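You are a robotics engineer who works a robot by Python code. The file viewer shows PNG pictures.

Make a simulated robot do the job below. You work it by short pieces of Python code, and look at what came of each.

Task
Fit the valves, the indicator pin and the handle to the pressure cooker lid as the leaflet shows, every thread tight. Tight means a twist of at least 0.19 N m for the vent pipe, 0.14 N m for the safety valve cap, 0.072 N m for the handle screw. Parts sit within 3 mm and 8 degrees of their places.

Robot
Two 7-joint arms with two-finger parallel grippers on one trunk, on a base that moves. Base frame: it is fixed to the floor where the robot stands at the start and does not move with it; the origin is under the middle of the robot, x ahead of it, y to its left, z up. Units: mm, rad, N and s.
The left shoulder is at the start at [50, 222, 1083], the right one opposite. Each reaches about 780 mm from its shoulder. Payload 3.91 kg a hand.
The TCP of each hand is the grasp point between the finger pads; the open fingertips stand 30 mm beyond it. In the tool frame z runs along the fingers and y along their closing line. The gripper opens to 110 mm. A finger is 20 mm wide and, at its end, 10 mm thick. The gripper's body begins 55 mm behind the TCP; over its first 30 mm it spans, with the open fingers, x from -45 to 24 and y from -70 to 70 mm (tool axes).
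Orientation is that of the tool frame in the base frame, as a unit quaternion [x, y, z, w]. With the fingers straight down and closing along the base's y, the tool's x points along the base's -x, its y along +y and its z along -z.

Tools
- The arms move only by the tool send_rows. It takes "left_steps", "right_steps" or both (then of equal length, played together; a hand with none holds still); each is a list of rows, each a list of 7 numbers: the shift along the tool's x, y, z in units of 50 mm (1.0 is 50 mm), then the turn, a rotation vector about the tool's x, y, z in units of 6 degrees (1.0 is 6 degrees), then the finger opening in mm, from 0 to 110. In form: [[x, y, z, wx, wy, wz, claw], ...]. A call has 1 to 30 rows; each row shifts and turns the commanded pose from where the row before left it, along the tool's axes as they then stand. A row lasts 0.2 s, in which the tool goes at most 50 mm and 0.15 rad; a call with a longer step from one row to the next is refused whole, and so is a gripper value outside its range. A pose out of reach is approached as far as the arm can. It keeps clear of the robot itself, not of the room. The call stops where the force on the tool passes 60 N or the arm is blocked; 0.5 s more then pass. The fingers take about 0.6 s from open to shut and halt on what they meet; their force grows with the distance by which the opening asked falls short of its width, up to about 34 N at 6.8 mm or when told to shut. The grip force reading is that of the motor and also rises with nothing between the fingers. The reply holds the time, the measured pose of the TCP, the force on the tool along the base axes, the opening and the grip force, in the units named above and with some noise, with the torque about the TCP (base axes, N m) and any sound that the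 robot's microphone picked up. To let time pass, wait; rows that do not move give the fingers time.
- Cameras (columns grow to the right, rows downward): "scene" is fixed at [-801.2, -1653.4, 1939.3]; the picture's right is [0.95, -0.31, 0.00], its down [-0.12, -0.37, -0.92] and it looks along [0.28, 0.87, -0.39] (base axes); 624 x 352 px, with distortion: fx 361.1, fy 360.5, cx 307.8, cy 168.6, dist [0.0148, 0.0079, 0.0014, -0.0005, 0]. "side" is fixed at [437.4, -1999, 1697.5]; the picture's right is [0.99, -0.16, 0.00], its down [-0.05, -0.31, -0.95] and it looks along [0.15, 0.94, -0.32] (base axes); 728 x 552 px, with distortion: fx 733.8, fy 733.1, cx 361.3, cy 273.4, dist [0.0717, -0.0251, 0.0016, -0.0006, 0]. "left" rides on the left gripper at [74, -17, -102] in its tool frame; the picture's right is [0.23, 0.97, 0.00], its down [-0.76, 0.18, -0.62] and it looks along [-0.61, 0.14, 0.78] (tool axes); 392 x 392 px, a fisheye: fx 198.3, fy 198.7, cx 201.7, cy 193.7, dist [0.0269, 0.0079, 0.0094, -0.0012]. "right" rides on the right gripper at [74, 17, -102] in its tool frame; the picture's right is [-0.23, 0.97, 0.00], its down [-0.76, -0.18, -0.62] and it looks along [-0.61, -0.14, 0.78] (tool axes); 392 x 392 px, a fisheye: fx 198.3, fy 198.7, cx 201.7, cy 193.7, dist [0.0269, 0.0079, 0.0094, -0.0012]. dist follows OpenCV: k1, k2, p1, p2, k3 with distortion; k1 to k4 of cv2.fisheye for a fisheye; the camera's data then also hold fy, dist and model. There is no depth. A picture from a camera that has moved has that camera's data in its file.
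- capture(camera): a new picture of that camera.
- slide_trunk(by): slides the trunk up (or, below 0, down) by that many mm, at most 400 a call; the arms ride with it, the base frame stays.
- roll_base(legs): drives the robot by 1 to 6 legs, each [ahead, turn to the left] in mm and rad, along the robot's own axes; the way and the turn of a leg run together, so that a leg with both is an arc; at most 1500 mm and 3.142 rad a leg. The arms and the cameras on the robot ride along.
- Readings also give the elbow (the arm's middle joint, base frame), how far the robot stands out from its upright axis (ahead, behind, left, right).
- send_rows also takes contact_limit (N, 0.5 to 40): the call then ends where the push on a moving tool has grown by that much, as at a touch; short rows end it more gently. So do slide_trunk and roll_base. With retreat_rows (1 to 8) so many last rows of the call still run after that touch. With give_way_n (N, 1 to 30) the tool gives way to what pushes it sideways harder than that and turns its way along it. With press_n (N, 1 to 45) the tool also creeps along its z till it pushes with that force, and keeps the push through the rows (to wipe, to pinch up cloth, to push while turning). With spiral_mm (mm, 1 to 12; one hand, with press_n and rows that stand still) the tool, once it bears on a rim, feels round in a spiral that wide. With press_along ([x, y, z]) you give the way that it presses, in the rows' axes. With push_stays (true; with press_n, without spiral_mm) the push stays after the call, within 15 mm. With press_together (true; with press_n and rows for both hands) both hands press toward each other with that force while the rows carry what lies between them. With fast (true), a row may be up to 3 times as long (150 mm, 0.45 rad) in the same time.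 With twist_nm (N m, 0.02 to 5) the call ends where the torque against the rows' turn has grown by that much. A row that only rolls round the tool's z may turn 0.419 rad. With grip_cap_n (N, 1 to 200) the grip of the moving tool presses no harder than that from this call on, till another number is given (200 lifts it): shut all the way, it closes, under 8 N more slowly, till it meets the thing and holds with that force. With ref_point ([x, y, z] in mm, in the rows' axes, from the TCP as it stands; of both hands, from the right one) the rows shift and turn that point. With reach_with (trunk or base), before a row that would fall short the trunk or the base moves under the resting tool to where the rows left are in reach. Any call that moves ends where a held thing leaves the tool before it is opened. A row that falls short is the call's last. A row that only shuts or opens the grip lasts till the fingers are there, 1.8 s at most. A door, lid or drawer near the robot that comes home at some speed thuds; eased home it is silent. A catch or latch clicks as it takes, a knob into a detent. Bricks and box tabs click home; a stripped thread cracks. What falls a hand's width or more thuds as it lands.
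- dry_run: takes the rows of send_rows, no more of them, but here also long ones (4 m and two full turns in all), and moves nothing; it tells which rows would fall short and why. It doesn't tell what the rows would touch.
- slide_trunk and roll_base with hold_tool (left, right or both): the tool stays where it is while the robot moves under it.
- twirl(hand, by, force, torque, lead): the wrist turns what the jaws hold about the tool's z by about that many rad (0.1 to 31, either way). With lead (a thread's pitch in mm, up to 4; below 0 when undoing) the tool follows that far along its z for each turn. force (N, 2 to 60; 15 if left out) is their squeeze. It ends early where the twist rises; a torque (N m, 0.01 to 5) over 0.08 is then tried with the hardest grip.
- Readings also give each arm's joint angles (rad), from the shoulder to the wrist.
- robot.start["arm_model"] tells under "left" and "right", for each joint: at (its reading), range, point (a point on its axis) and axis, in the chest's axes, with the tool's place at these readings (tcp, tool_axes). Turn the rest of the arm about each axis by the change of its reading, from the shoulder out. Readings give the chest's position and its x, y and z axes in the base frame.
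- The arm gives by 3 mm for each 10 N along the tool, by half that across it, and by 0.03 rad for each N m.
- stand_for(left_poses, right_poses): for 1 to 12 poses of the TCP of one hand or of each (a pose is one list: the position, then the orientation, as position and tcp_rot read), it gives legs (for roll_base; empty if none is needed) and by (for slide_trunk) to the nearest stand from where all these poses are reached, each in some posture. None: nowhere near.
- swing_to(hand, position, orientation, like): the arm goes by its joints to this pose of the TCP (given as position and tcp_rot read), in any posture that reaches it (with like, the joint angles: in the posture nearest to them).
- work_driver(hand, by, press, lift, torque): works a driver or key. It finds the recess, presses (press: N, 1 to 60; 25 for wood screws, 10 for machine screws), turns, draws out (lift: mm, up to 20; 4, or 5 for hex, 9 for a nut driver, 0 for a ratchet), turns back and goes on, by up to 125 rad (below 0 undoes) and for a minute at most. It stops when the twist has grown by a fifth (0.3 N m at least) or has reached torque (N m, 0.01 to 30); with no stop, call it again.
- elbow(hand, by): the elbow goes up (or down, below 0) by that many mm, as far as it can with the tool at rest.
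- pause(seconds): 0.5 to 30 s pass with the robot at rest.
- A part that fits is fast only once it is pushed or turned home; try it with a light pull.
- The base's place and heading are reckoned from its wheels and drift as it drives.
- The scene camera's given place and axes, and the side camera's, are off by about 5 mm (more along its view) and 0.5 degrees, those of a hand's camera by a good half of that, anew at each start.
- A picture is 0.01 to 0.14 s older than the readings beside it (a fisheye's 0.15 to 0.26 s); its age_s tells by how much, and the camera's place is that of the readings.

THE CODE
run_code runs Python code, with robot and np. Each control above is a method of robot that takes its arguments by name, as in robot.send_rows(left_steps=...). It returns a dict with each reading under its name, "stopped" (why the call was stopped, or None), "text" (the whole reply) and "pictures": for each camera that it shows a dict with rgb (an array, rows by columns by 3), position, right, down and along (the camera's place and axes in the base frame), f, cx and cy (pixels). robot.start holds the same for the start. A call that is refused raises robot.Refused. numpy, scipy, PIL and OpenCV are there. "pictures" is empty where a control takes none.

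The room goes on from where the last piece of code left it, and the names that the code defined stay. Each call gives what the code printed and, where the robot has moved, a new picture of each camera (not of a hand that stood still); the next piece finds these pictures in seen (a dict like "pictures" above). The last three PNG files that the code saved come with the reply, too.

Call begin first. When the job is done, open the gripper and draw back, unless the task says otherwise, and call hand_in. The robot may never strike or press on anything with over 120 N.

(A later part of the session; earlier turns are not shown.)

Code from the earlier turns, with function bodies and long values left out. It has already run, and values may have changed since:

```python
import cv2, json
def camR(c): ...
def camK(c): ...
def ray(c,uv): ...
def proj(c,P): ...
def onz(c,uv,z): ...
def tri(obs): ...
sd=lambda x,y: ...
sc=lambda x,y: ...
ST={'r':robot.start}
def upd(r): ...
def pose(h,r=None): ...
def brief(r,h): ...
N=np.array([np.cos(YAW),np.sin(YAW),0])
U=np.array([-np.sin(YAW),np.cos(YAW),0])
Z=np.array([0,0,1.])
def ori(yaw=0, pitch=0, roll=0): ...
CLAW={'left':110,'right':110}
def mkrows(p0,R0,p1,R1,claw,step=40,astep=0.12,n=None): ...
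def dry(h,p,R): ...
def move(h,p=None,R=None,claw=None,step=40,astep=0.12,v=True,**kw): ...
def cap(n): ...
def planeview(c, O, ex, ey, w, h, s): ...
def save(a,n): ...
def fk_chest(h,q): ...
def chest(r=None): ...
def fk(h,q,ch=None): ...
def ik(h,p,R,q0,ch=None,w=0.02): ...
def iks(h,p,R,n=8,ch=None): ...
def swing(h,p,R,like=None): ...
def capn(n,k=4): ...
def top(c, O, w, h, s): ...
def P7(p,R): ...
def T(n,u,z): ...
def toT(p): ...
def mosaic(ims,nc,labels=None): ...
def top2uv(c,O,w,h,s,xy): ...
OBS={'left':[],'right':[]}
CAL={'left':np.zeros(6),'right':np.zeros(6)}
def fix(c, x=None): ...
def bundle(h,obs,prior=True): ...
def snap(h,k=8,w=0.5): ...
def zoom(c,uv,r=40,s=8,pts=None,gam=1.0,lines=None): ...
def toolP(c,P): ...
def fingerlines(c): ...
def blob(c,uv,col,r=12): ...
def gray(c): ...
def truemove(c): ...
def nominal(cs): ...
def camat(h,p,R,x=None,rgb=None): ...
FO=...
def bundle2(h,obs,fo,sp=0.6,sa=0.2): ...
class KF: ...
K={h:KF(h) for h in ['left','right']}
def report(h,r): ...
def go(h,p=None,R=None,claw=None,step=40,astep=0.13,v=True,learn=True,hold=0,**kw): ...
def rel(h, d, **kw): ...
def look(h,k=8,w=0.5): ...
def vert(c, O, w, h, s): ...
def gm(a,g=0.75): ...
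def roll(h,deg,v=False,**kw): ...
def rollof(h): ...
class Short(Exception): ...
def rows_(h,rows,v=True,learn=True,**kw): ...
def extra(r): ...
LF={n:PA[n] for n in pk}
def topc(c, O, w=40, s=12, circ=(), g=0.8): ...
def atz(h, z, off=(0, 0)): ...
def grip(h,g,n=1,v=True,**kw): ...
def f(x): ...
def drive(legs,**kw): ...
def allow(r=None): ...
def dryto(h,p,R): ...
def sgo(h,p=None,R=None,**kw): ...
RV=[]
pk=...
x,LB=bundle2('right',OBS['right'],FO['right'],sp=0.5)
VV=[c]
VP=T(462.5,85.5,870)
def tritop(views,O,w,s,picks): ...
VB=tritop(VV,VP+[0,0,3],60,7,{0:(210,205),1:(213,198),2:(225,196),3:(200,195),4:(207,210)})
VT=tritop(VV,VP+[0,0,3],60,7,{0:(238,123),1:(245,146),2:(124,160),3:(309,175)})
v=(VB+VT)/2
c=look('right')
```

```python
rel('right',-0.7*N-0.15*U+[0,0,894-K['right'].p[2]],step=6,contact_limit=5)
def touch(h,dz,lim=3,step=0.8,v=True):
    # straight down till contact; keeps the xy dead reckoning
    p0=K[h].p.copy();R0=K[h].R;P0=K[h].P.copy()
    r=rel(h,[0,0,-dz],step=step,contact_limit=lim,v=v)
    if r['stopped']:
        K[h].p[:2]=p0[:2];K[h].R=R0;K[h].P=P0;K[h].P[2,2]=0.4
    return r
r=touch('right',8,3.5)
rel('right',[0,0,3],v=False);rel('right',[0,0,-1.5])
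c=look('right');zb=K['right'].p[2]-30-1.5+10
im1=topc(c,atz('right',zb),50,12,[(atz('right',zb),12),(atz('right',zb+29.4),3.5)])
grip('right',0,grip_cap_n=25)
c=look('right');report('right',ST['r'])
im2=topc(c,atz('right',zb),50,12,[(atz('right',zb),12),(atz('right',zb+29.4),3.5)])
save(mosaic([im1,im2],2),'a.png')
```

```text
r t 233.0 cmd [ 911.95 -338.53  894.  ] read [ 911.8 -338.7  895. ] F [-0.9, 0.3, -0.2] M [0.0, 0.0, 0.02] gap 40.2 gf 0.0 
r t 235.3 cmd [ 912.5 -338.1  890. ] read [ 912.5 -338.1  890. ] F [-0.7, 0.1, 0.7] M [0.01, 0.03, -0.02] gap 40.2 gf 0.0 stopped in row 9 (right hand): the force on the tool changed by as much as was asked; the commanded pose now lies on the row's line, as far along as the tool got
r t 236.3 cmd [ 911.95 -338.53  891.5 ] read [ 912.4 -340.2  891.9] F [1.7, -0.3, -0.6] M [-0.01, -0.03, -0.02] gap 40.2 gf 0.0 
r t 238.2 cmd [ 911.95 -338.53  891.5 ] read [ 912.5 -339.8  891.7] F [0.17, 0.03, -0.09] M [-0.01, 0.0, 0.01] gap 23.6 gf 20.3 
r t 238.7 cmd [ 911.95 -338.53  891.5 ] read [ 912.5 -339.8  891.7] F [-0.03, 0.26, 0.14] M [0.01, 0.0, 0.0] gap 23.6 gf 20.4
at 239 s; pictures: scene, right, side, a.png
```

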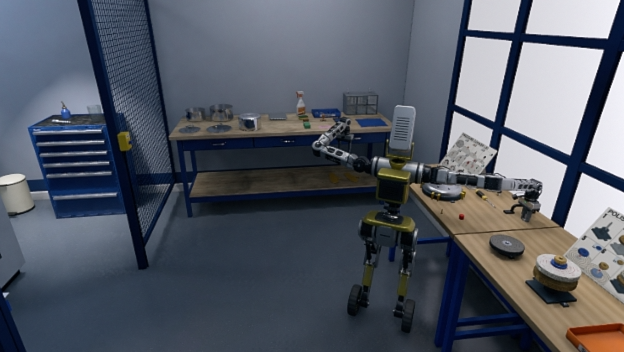

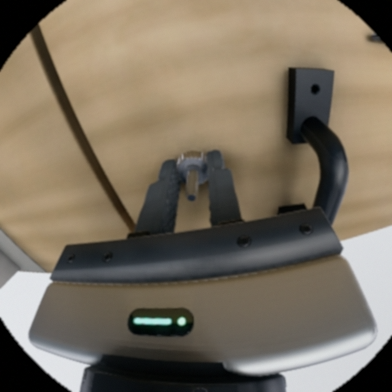

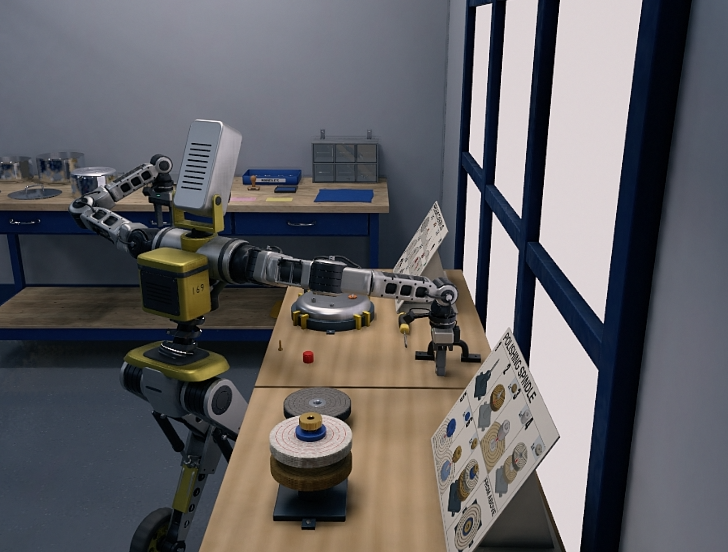

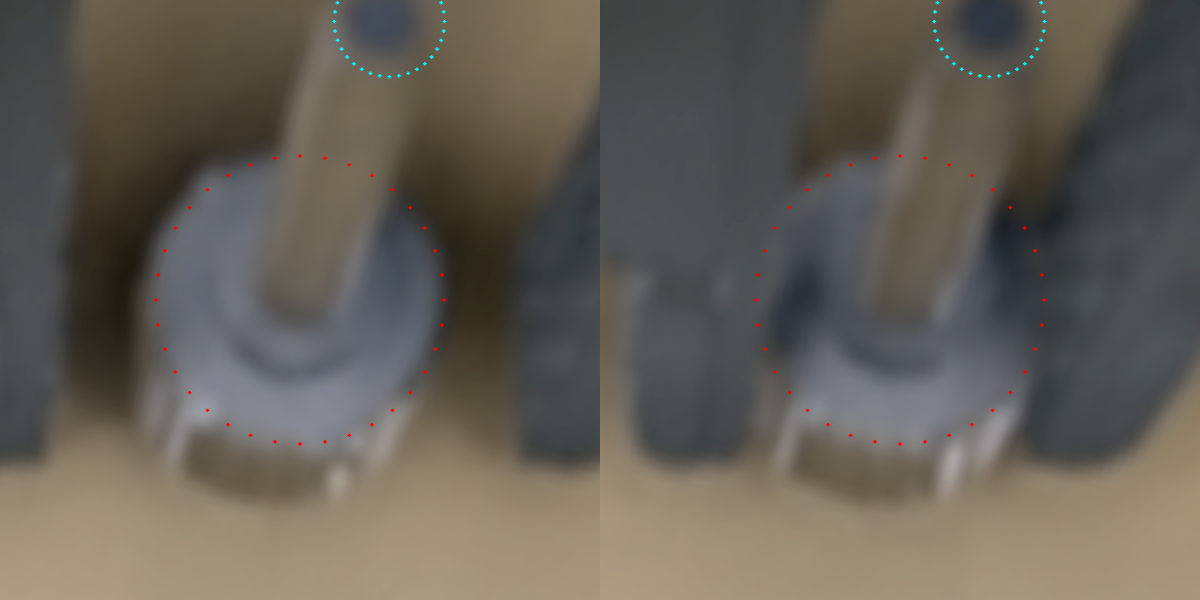

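```python
rel('right',[0,0,15],step=5,v=False);rel('right',[0,0,95],v=False)
sgo('right',T(330,300,1020),ori(10),v=False)
S=LB['stud'].copy();S[2]=930
sgo('right',np.r_[(S+24*N)[:2],990],ori(0),v=False)
sgo('right',np.r_[(S+24*N)[:2],968],ori(0));ca=look('right')
sgo('right',np.r_[(S+24*U)[:2],968],ori(90));cb=look('right')
save(mosaic([topc(c,S,40,15,[(S,4)]) for c in [ca,cb]],2),'a.png')
```

```text
r t 244.5 cmd [773.4  84.1 968. ] read [773.7  84.6 968. ] F [-1.1, 0.2, -0.2] M [0.03, 0.0, 0.0] gap 23.6 gf 19.5 
r t 247.9 cmd [754.5  111.98 968.1 ] read [755.6 112.3 968.3] F [0.6, 0.7, -0.5] M [0.0, 0.01, -0.02] gap 23.6 gf 20.2
at 248 s; pictures: scene, right, side, a.png
```

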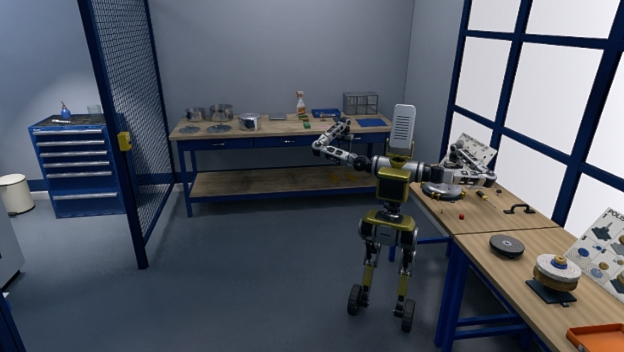

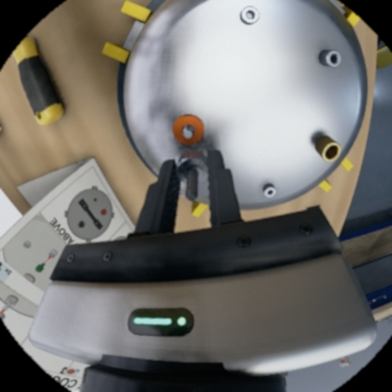

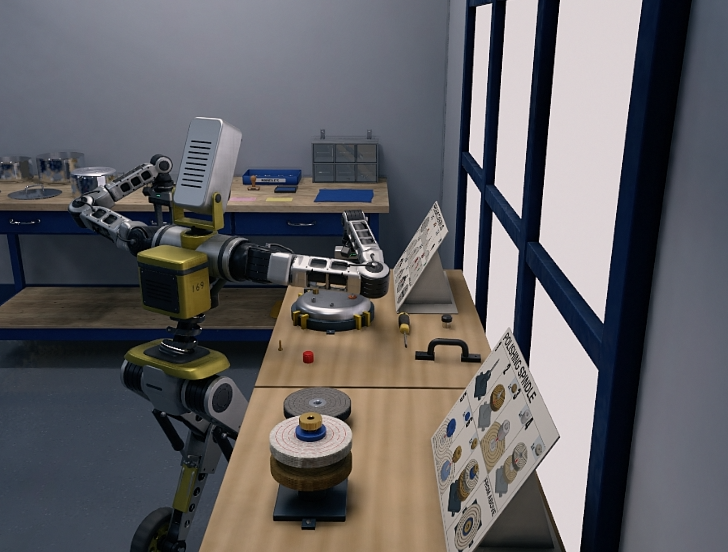

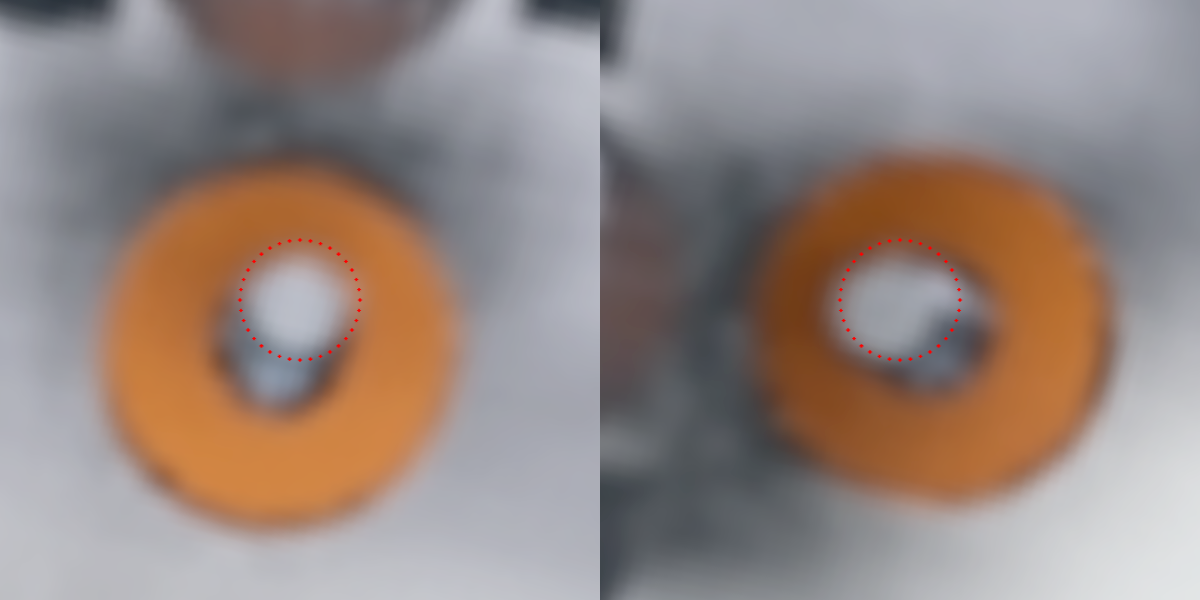

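```python
S2=S+0.75*U-0.45*N
go('right',np.r_[S2[:2],968],learn=False)
r=touch('right',16,4)
c=look('right');report('right',ST['r'])
save(mosaic([topc(c,np.r_[S2[:2],925],50,12),zoom(c,(195,160),50,6,gam=.8)],2),'a.png')
```

```text
r t 249.1 cmd [749.3  89.  968. ] read [748.1  90.4 968.6] F [0.8, 0.1, -0.5] M [-0.02, -0.06, -0.01] gap 23.6 gf 19.9 
r t 252.3 cmd [749.   88.8 960.2] read [749.   88.8 960.2] F [0.0, -0.9, 0.7] M [-0.02, 0.01, -0.01] gap 23.6 gf 19.9 stopped in row 14 (right hand): the force on the tool changed by as much as was asked; the commanded pose now lies on the row's line, as far along as the tool got
r t 252.9 cmd [749.3  89.  960.2] read [749.   88.8 960.2] F [0.7, 0.31, 0.22] M [-0.02, -0.02, 0.0] gap 23.6 gf 19.7
at 253 s; pictures: scene, right, side, a.png
```

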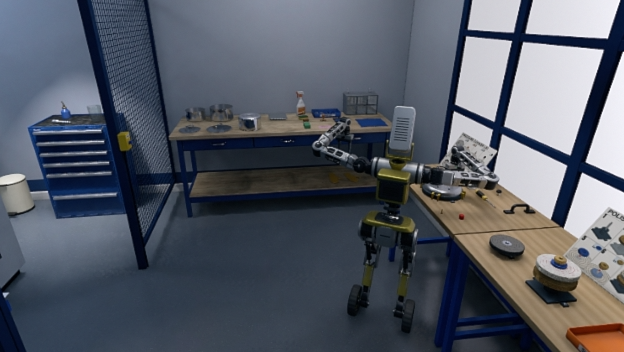

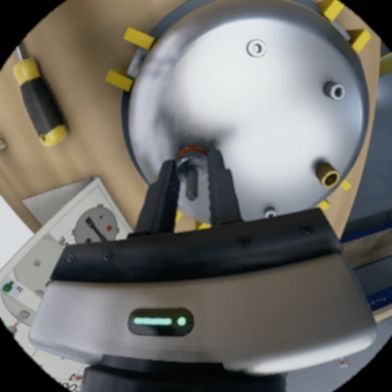

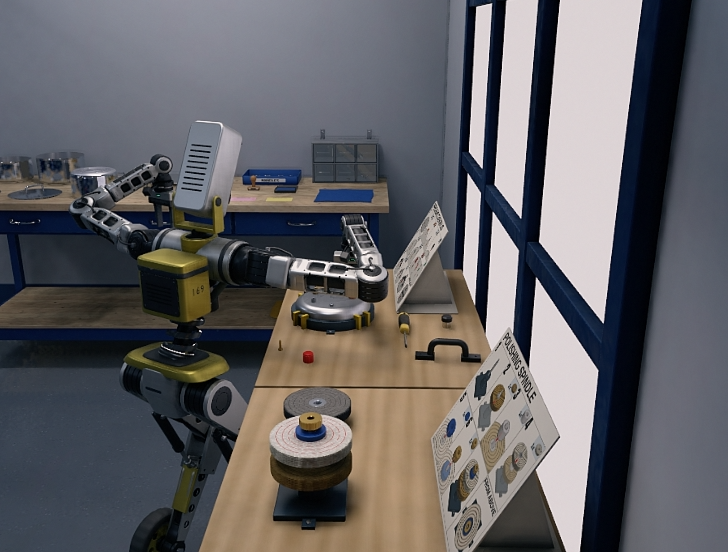

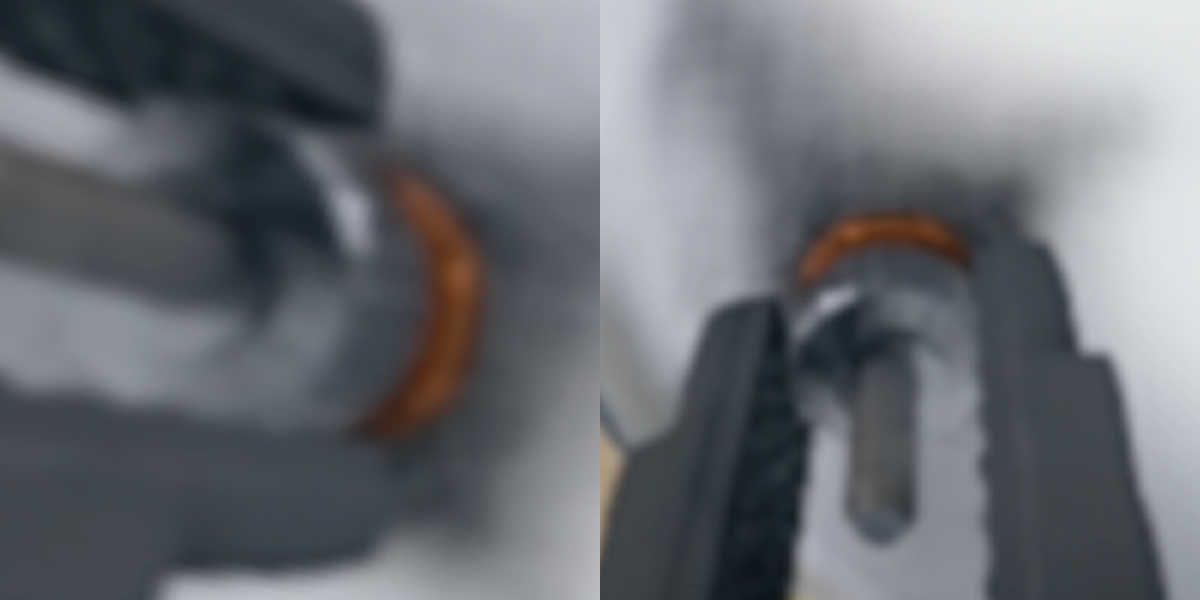

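```python
r=rows_('right',[[0,0,0,0,0,0,0]]*5,press_n=8,spiral_mm=3)
c=look('right');report('right',ST['r'])
save(mosaic([topc(c,np.r_[S2[:2],925],50,12),zoom(c,(195,160),50,6,gam=.8)],2),'a.png')
```

```text
r t 259.2 cmd [746.9  89.3 959.4] read [746.9  89.3 959.4] F [0.51, 0.02, 7.08] M [0.06, 0.02, 0.03] gap 23.6 gf 19.7 the right tool went since the first touch: [-1.0, 0.1, -0.8] | stopped in row 5 (right hand): it sank and bears again, or is held from two sides; the commanded pose is now the measured one
r t 259.7 cmd [746.9  89.3 959.4] read [746.9  89.2 959.4] F [0.82, 3.31, -0.49] M [0.02, -0.02, -0.02] gap 23.6 gf 20.2
at 260 s; pictures: scene, side, a.png
```

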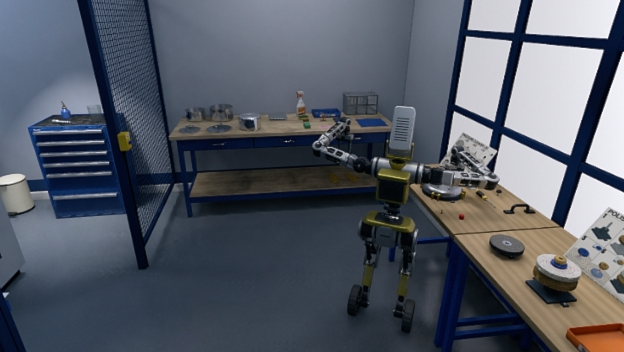

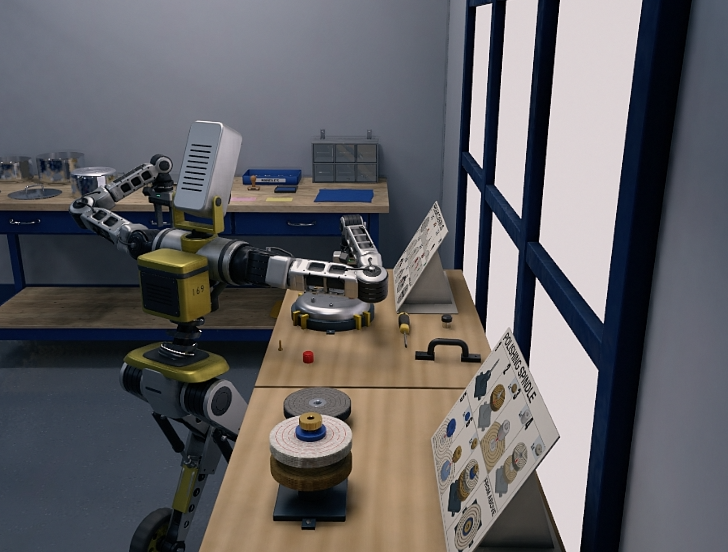

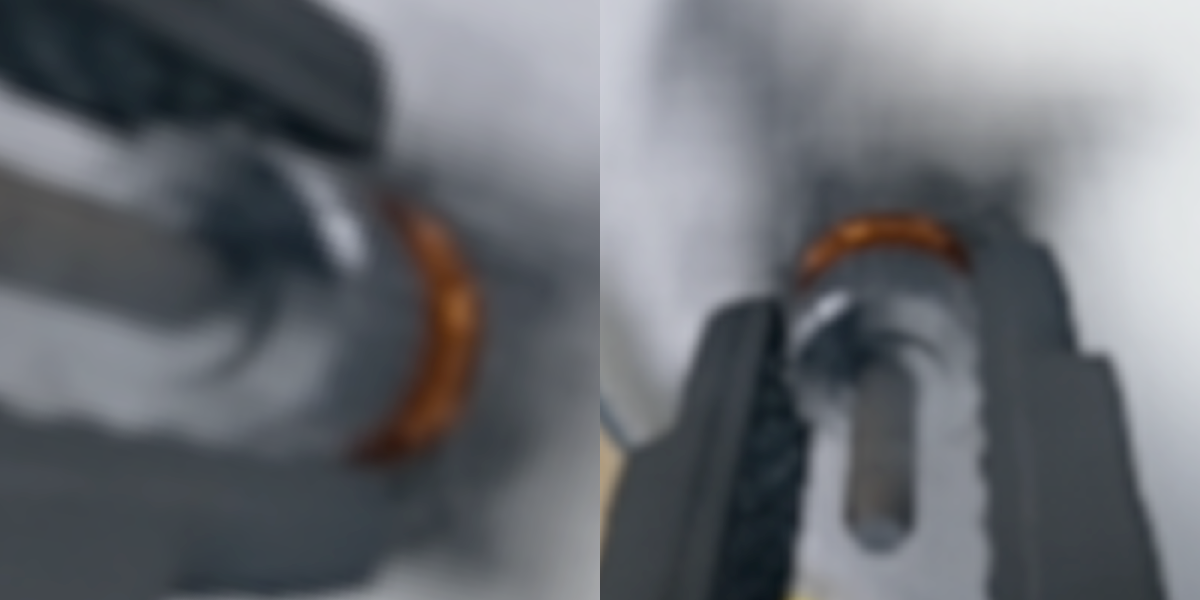

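```python
print(allow(r))
r=rows_('right',[[0,0,0,0,0,2.5,0]]*8,press_n=4,twist_nm=0.12)
c=look('right');report('right',ST['r']);print(allow(r))
save(mosaic([topc(c,np.r_[S2[:2],925],50,12),zoom(c,(195,160),50,6,gam=.8)],2),'a.png')
```

```text
["right joints allow a turn about the tool's z of: [2.618, -3.316]"]
r t 261.9 cmd [748.3  87.6 958.8] read [748.3  87.6 958.8] F [0.2, 0.5, 3.7] M [-0.02, 0.01, 0.02] gap 23.6 gf 19.9 
r t 262.4 cmd [748.3  87.6 958.8] read [748.3  87.6 958.8] F [0.66, 0.18, 2.68] M [-0.02, 0.02, 0.0] gap 23.6 gf 20.2 
["right joints allow a turn about the tool's z of: [0.524, -5.411]"]
at 262 s; pictures: scene, right, side, a.png
```

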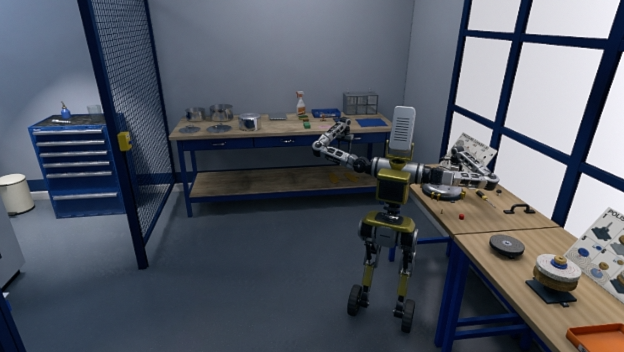

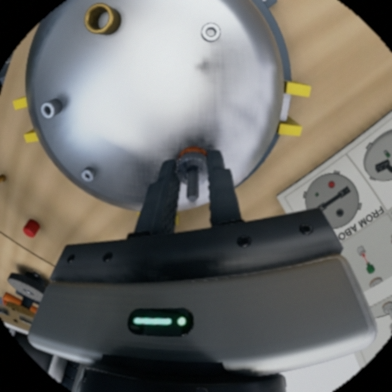

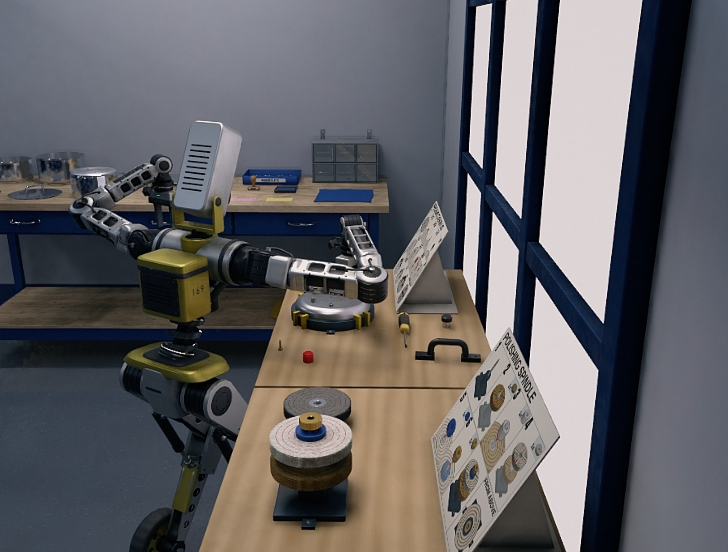

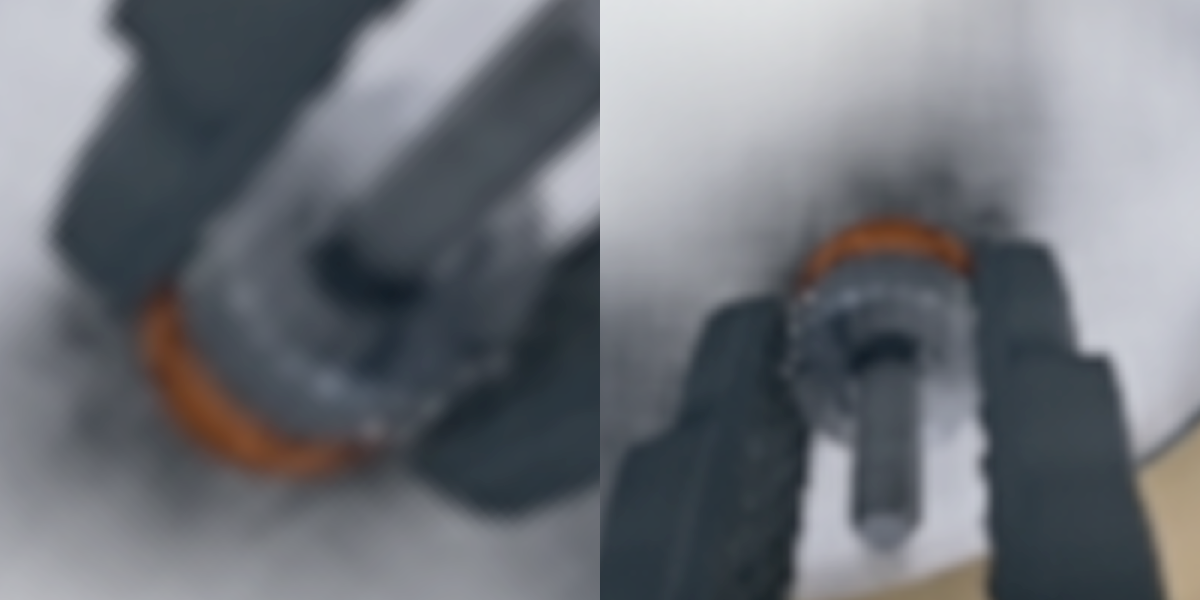

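```python
def tw(h,**kw):
    r=upd(robot.twirl(hand=h,**kw));K[h].reset();CLAW[h]=r[h+'_finger_gap'];report(h,r);print({k:v for k,v in r.items() if k not in robot.start and k!='pictures'});return r
r=tw('right',by=10,force=15,torque=0.26,lead=1.25)
c=look('right');report('right',ST['r']);print(allow(r),rollof('right'))
save(mosaic([topc(c,np.r_[S2[:2],925],50,12),zoom(c,(195,160),50,6,gam=.8)],2),'a.png')
```

```text
r t 305.8 cmd [749.   88.5 957. ] read [749.   88.5 957. ] F [-0.08, 0.02, -0.13] M [0.0, -0.03, 0.02] gap 37.9 gf 0.0 fingers rolled: 10.001 | strokes: 5
{'left_mean force': [-0.21, 0.1, -0.14], 'right_mean force': [-0.08, 0.02, -0.13], 'fingers rolled': 10.001, 'strokes': 5}
r t 306.4 cmd [749.   88.5 957. ] read [749.   88.5 957. ] F [-0.41, 0.19, 0.36] M [0.0, -0.01, 0.01] gap 37.9 gf 0.1 
[] [  -0.83   -1.57 -115.83]
at 306 s; pictures: scene, right, side, a.png
```

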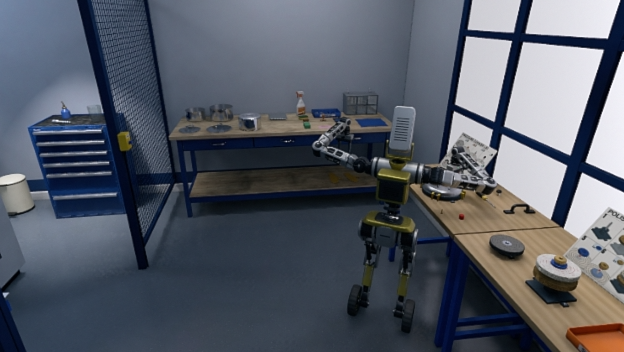

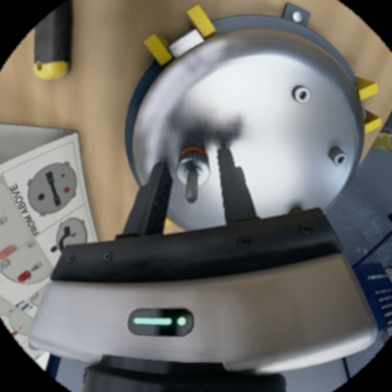

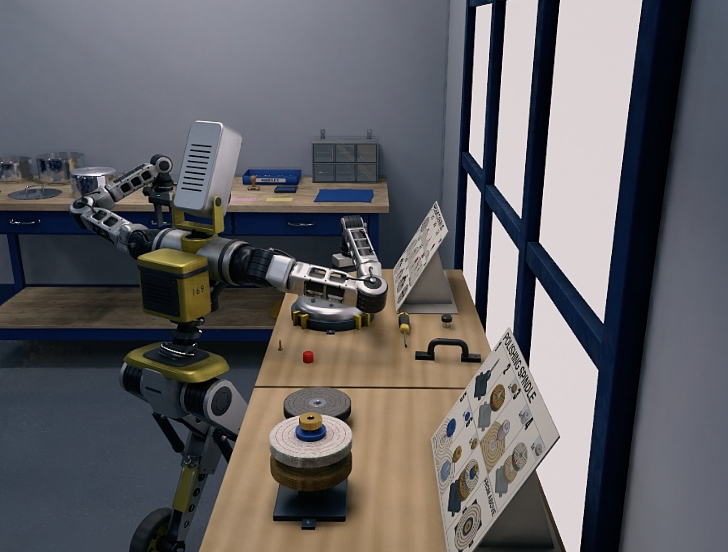

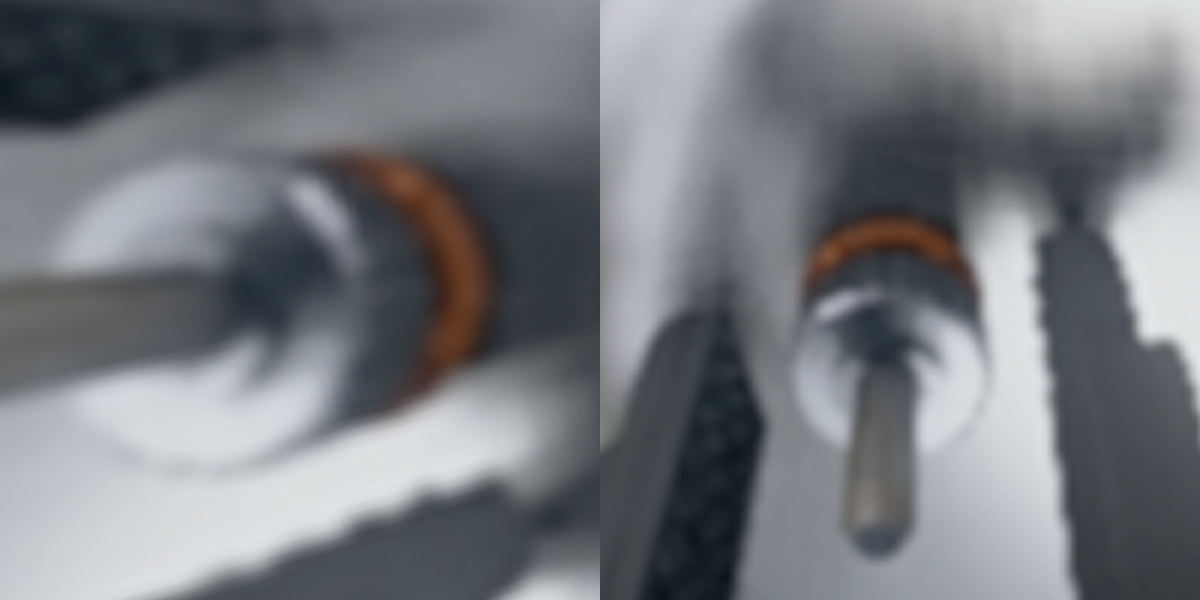

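```python
print(ST['r']['right_elbow'],ST['r']['right_joint angles'],K['right'].R.apply([0,0,1]))
c0=c
rel('right',[0,0,45],step=10,v=False)
sgo('right',np.r_[(S2+10*U)[:2],1005],ori(100),v=False)
sgo('right',np.r_[(S2+25*U)[:2],1005],ori(90,45),v=False);c1=look('right',16)
print(ST['r']['right_elbow'],c1['position'])
def vertg(c,O,w=70,s=10,zs=(),g=0.8):
    im=gm(vert(c,O,w,w,s),g).copy();d=np.array(O)-c['position'];d[2]=0;d/=np.linalg.norm(d);ex=np.cross(d,Z)
    for k,(z,r) in enumerate(zs):
        a=np.linspace(0,2*np.pi,37)[:-1,None];Q=np.r_[O[:2],z]+r*(np.cos(a)*N+np.sin(a)*U)
        t=((O-c['position'])@d)/((Q-c['position'])@d);Q=c['position']+(Q-c['position'])*t[:,None]
        for q in np.c_[((Q-O)@ex+w/2)*s-.5,(-(Q-O)[:,2]+w/2)*s-.5]:cv2.circle(im,tuple(np.round(q*16).astype(int)),18,[(255,0,0),(0,255,255),(255,0,255),(0,255,0)][k%4],-1,cv2.LINE_AA,4)
    return im
save(mosaic([vertg(c1,np.r_[S2[:2],940]),vertg(c1,np.r_[S2[:2],940],zs=[(919,12.75),(922,12.75),(932,12),(961,3.5)])],2),'a.png')
```

```text
[756.6, -178.1, 1026.4] [0.953, 1.211, -0.607, 2.136, 1.583, -1.972, -0.155] [ 0.01  0.03 -1.  ]
[676.3, -299.8, 1114.9] [ 708.19   -4.41 1024.2 ]
at 311 s; pictures: scene, right, side, a.png
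```

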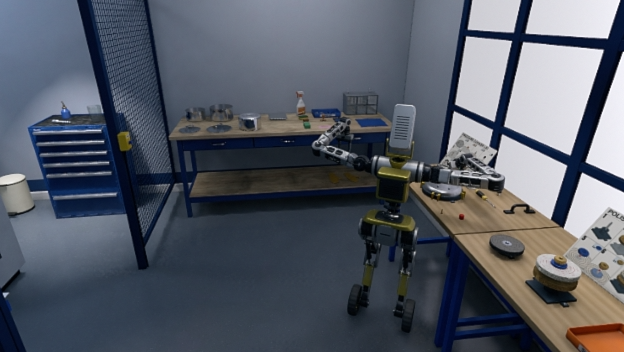

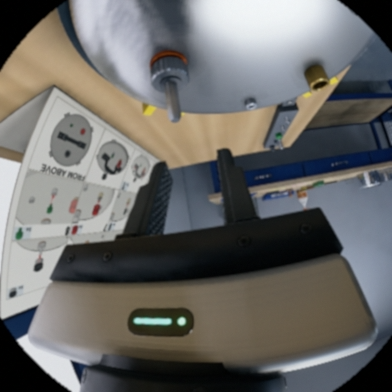

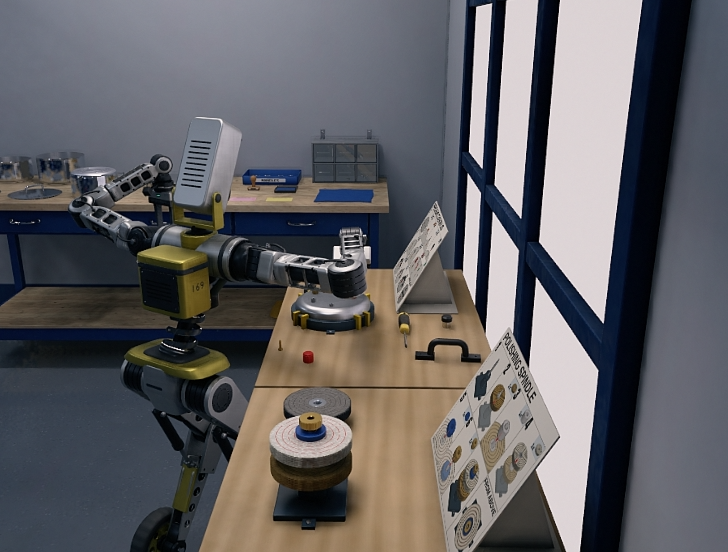

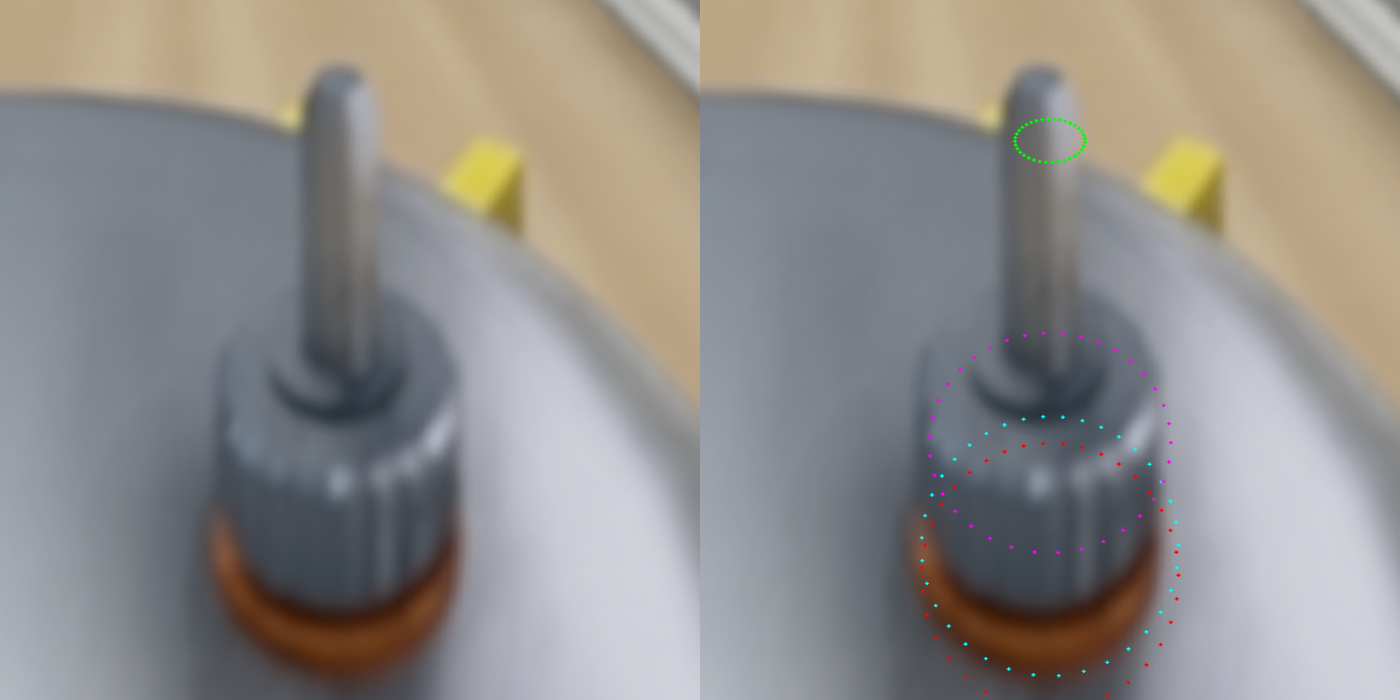

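```python
sgo('right',np.r_[(S2+10*U)[:2],1005],ori(100),v=False)
for y in [115,105,120]: sgo('right',np.r_[S2[:2],1003+y/50],ori(y),v=False)
sgo('right',np.r_[S2[:2],975],ori(120),step=10,v=False)
sgo('right',np.r_[S2[:2],956],ori(120),step=5,contact_limit=5)
c=look('right')
def ventim(c,zb=926): return topc(c,atz('right',zb+10),70,9,[(atz('right',zb+10),12),(atz('right',zb+39.4),3.5),(atz('right',921.5),12.75)])
save(ventim(c),'a.png')
```

```text
r t 317.6 cmd [749.36  88.68 956.13] read [749.6  87.3 956.7] F [-0.7, 0.3, -0.7] M [0.02, -0.02, -0.01] gap 37.9 gf 0.1
at 318 s; pictures: scene, right, side, a.png
```

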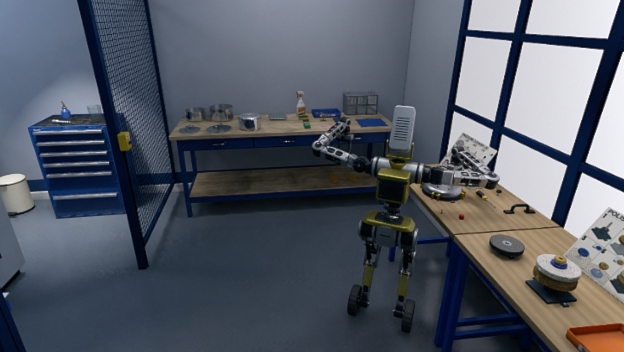

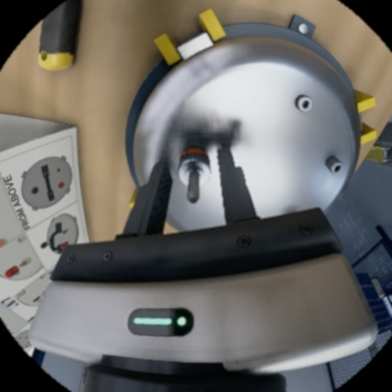

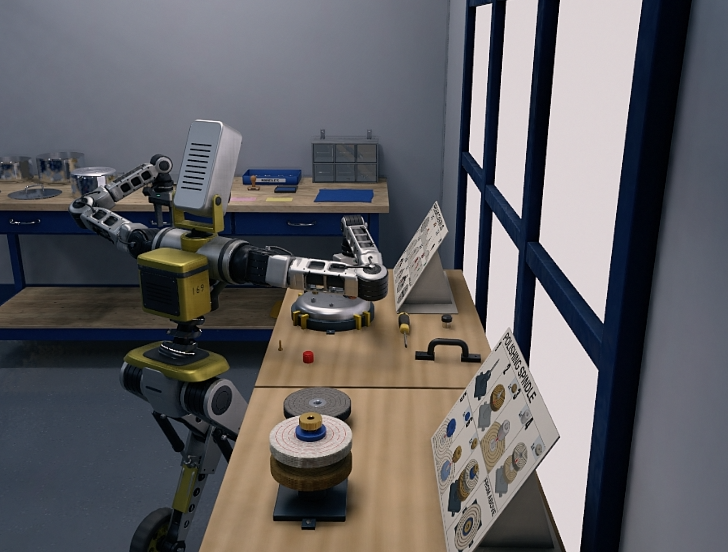

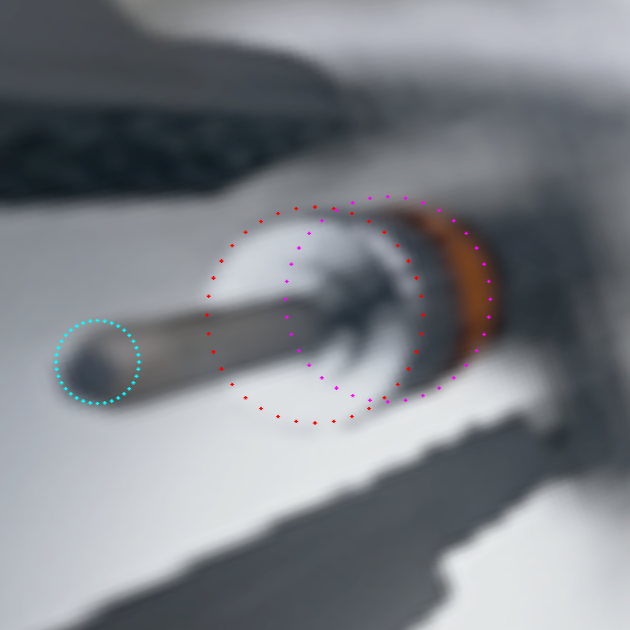

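```python
rel('right',[0,0,3],v=False);rel('right',-1.0*N+[0,0,-3])
c=look('right');i1=ventim(c)
r=tw('right',by=14,force=15,torque=0.26,lead=1.0)
c=look('right');print(ST['r']['right_elbow'],K['right'].R.apply([0,0,1]))
save(mosaic([i1,ventim(c,923)],2),'a.png')
```

```text
r t 319.1 cmd [748.37  88.86 956.13] read [747.6  88.3 957.5] F [-0.1, 0.3, 0.9] M [0.0, -0.01, 0.01] gap 37.9 gf 0.2 
r t 367.0 cmd [749.8  88.9 954.2] read [749.8  88.9 954.2] F [0.0, -0.01, -0.12] M [0.0, 0.04, 0.02] gap 37.1 gf 0.1 fingers rolled: 13.998 | strokes: 6
{'left_mean force': [0.12, 0.04, 0.16], 'right_mean force': [0.0, -0.01, -0.12], 'fingers rolled': 13.998, 'strokes': 6}
[760.5, -170.4, 1025.8] [-0.   -0.01 -1.  ]
at 368 s; pictures: scene, right, side, a.png
```

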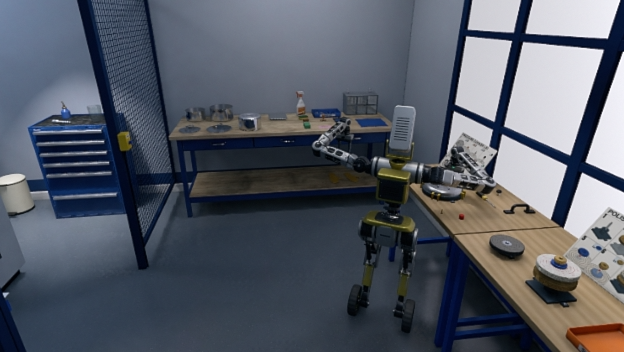

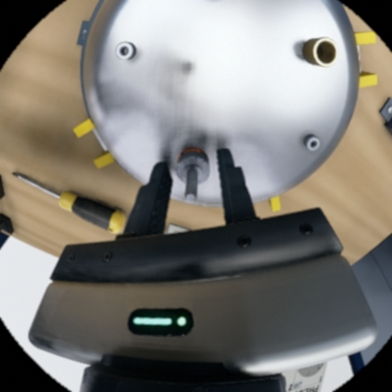

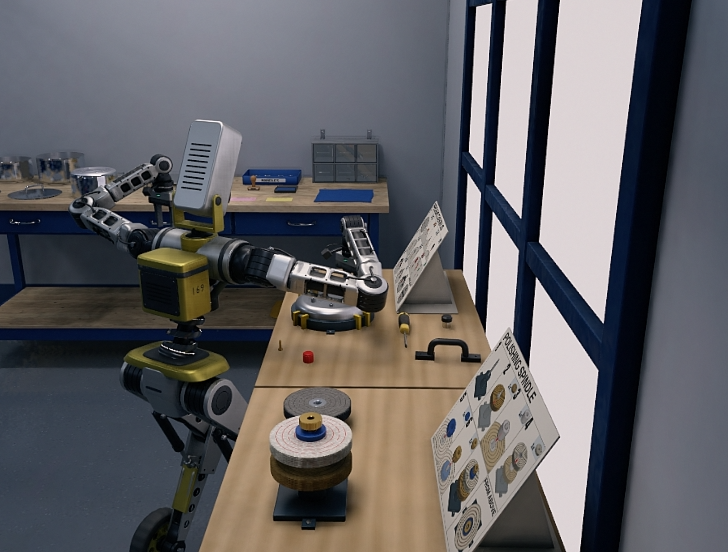

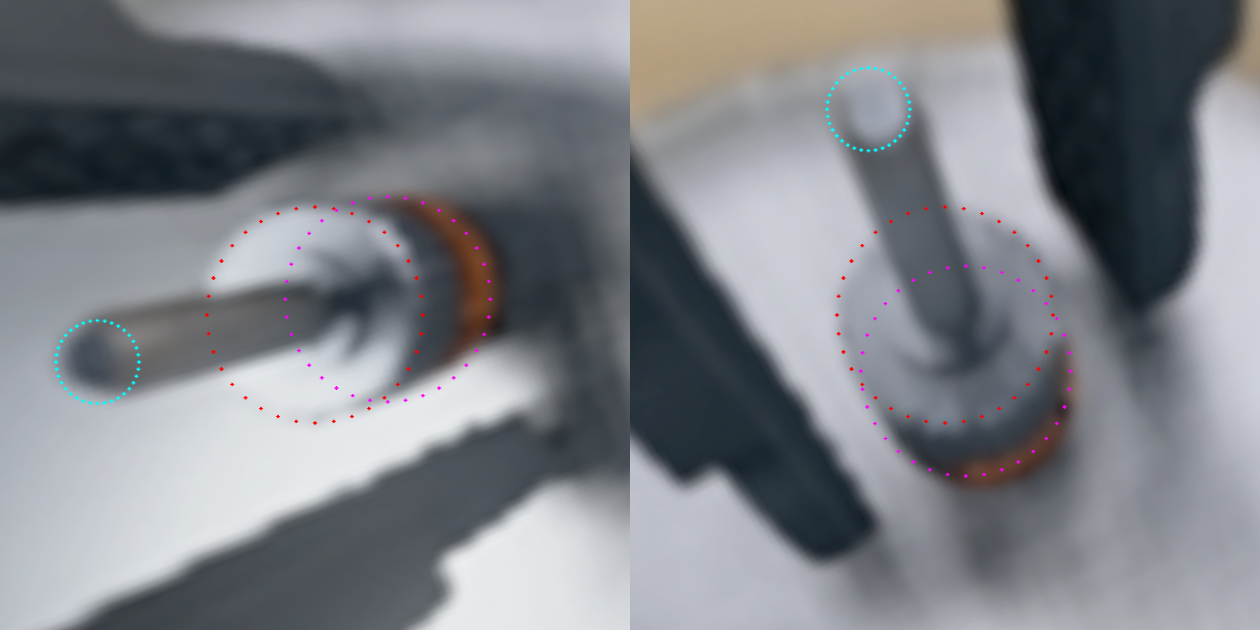

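```python
r=tw('right',by=14,force=15,torque=0.26,lead=1.0)
print(r['text'].split('chest axes')[1])
c=look('right');print(ST['r']['right_elbow'],K['right'].R.apply([0,0,1]))
save(mosaic([ventim(c,922)],1),'a.png')
```

```text
r t 426.8 cmd [747.7  89.1 955.8] read [747.7  89.1 955.8] F [-0.24, 0.53, -0.08] M [-0.01, 0.02, -0.02] gap 38.8 gf 0.0 fingers rolled: 13.998 | strokes: 6
{'left_mean force': [-0.2, -0.02, 0.14], 'right_mean force': [-0.24, 0.53, -0.08], 'fingers rolled': 13.998, 'strokes': 6}
: [[0.6503, 0.7597, 0.0], [-0.7597, 0.6503, 0.0], [0.0, 0.0, 1.0]]
fingers rolled: 13.998
strokes: 6
[761.2, -171.2, 1024.0] [ 0.01 -0.01 -1.  ]
at 427 s; pictures: scene, right, side, a.png
```

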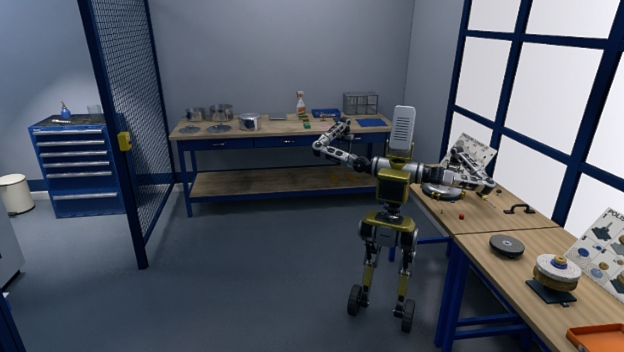

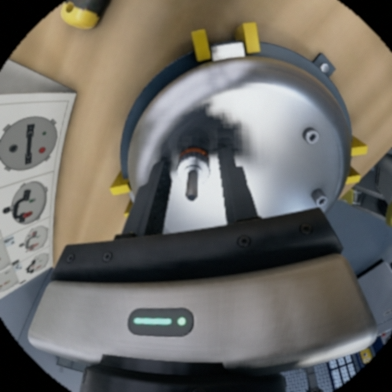

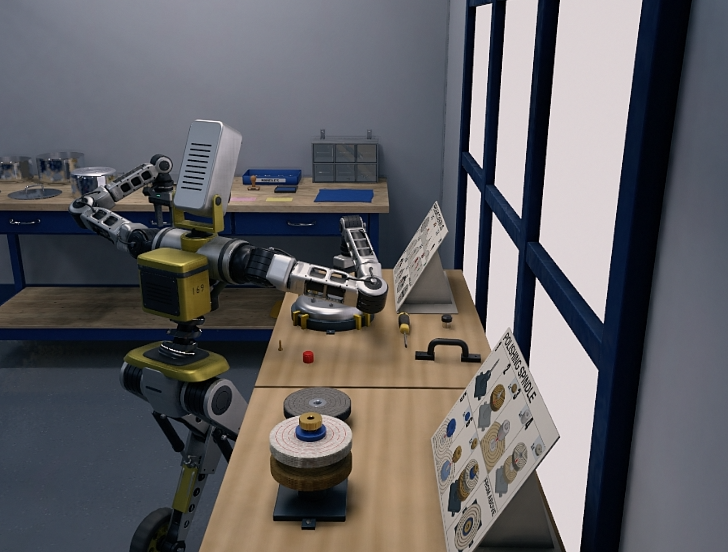

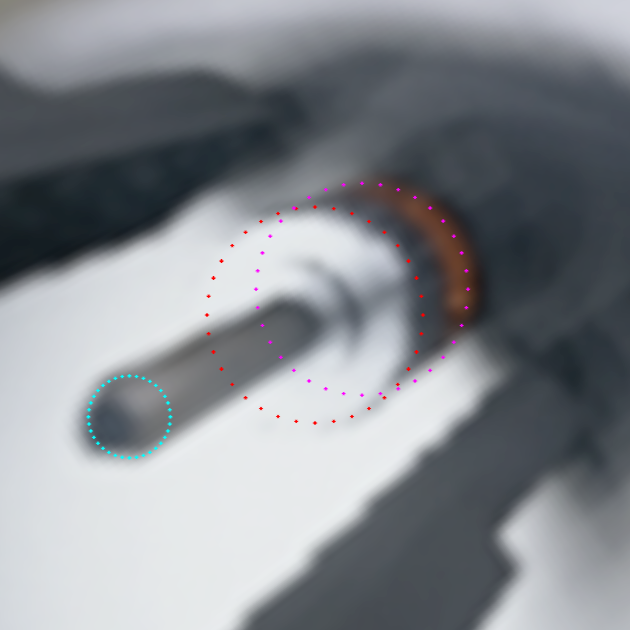

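```python
def meanFM(h,n=6):
    rs=[upd(robot.pause(seconds=0.5)) for i in range(n)]
    return np.mean([r[h+'_mean force'] for r in rs],0),np.mean([r[h+'_moment'] for r in rs],0).round(3).tolist()
print(rollof('right'),ST['r']['right_joint angles'])
print('free',meanFM('right'))
rel('right',[0,0,-2],v=False)
grip('right',0,grip_cap_n=25)
print('grip',meanFM('right'))
for i in range(4):
    r=rows_('right',[[0,0,0,0,0,1,0]]*4,learn=False,twist_nm=0.2,v=False)
    print(i,r['right_moment'],r['right_position'],extra(r),meanFM('right',4))
    if r['stopped']:break
c=look('right');save(ventim(c,922),'a.png')
```

```text
[   0.93    0.51 -136.57] [0.944, 1.171, -0.606, 2.126, 1.557, -2.023, -0.504]
free (array([-0.01,  0.06,  0.03]), [-0.012, -0.012, -0.003])
r t 431.9 cmd [747.7  89.1 953.8] read [747.3  89.7 953.4] F [-0.32, -0.6, 0.12] M [-0.04, 0.05, 0.02] gap 23.9 gf 22.3 
grip (array([1.11, 1.09, 0.55]), [-0.048, 0.082, 0.007])
0 [0.0, 0.02, -0.03] [748.0, 89.2, 953.4] stopped in row 2 (right hand): the torque grew by the amount asked; the commanded pose is now the measured one (array([0.11, 0.05, 0.04]), [0.002, -0.008, -0.01])
at 438 s; pictures: scene, right, side, a.png
```

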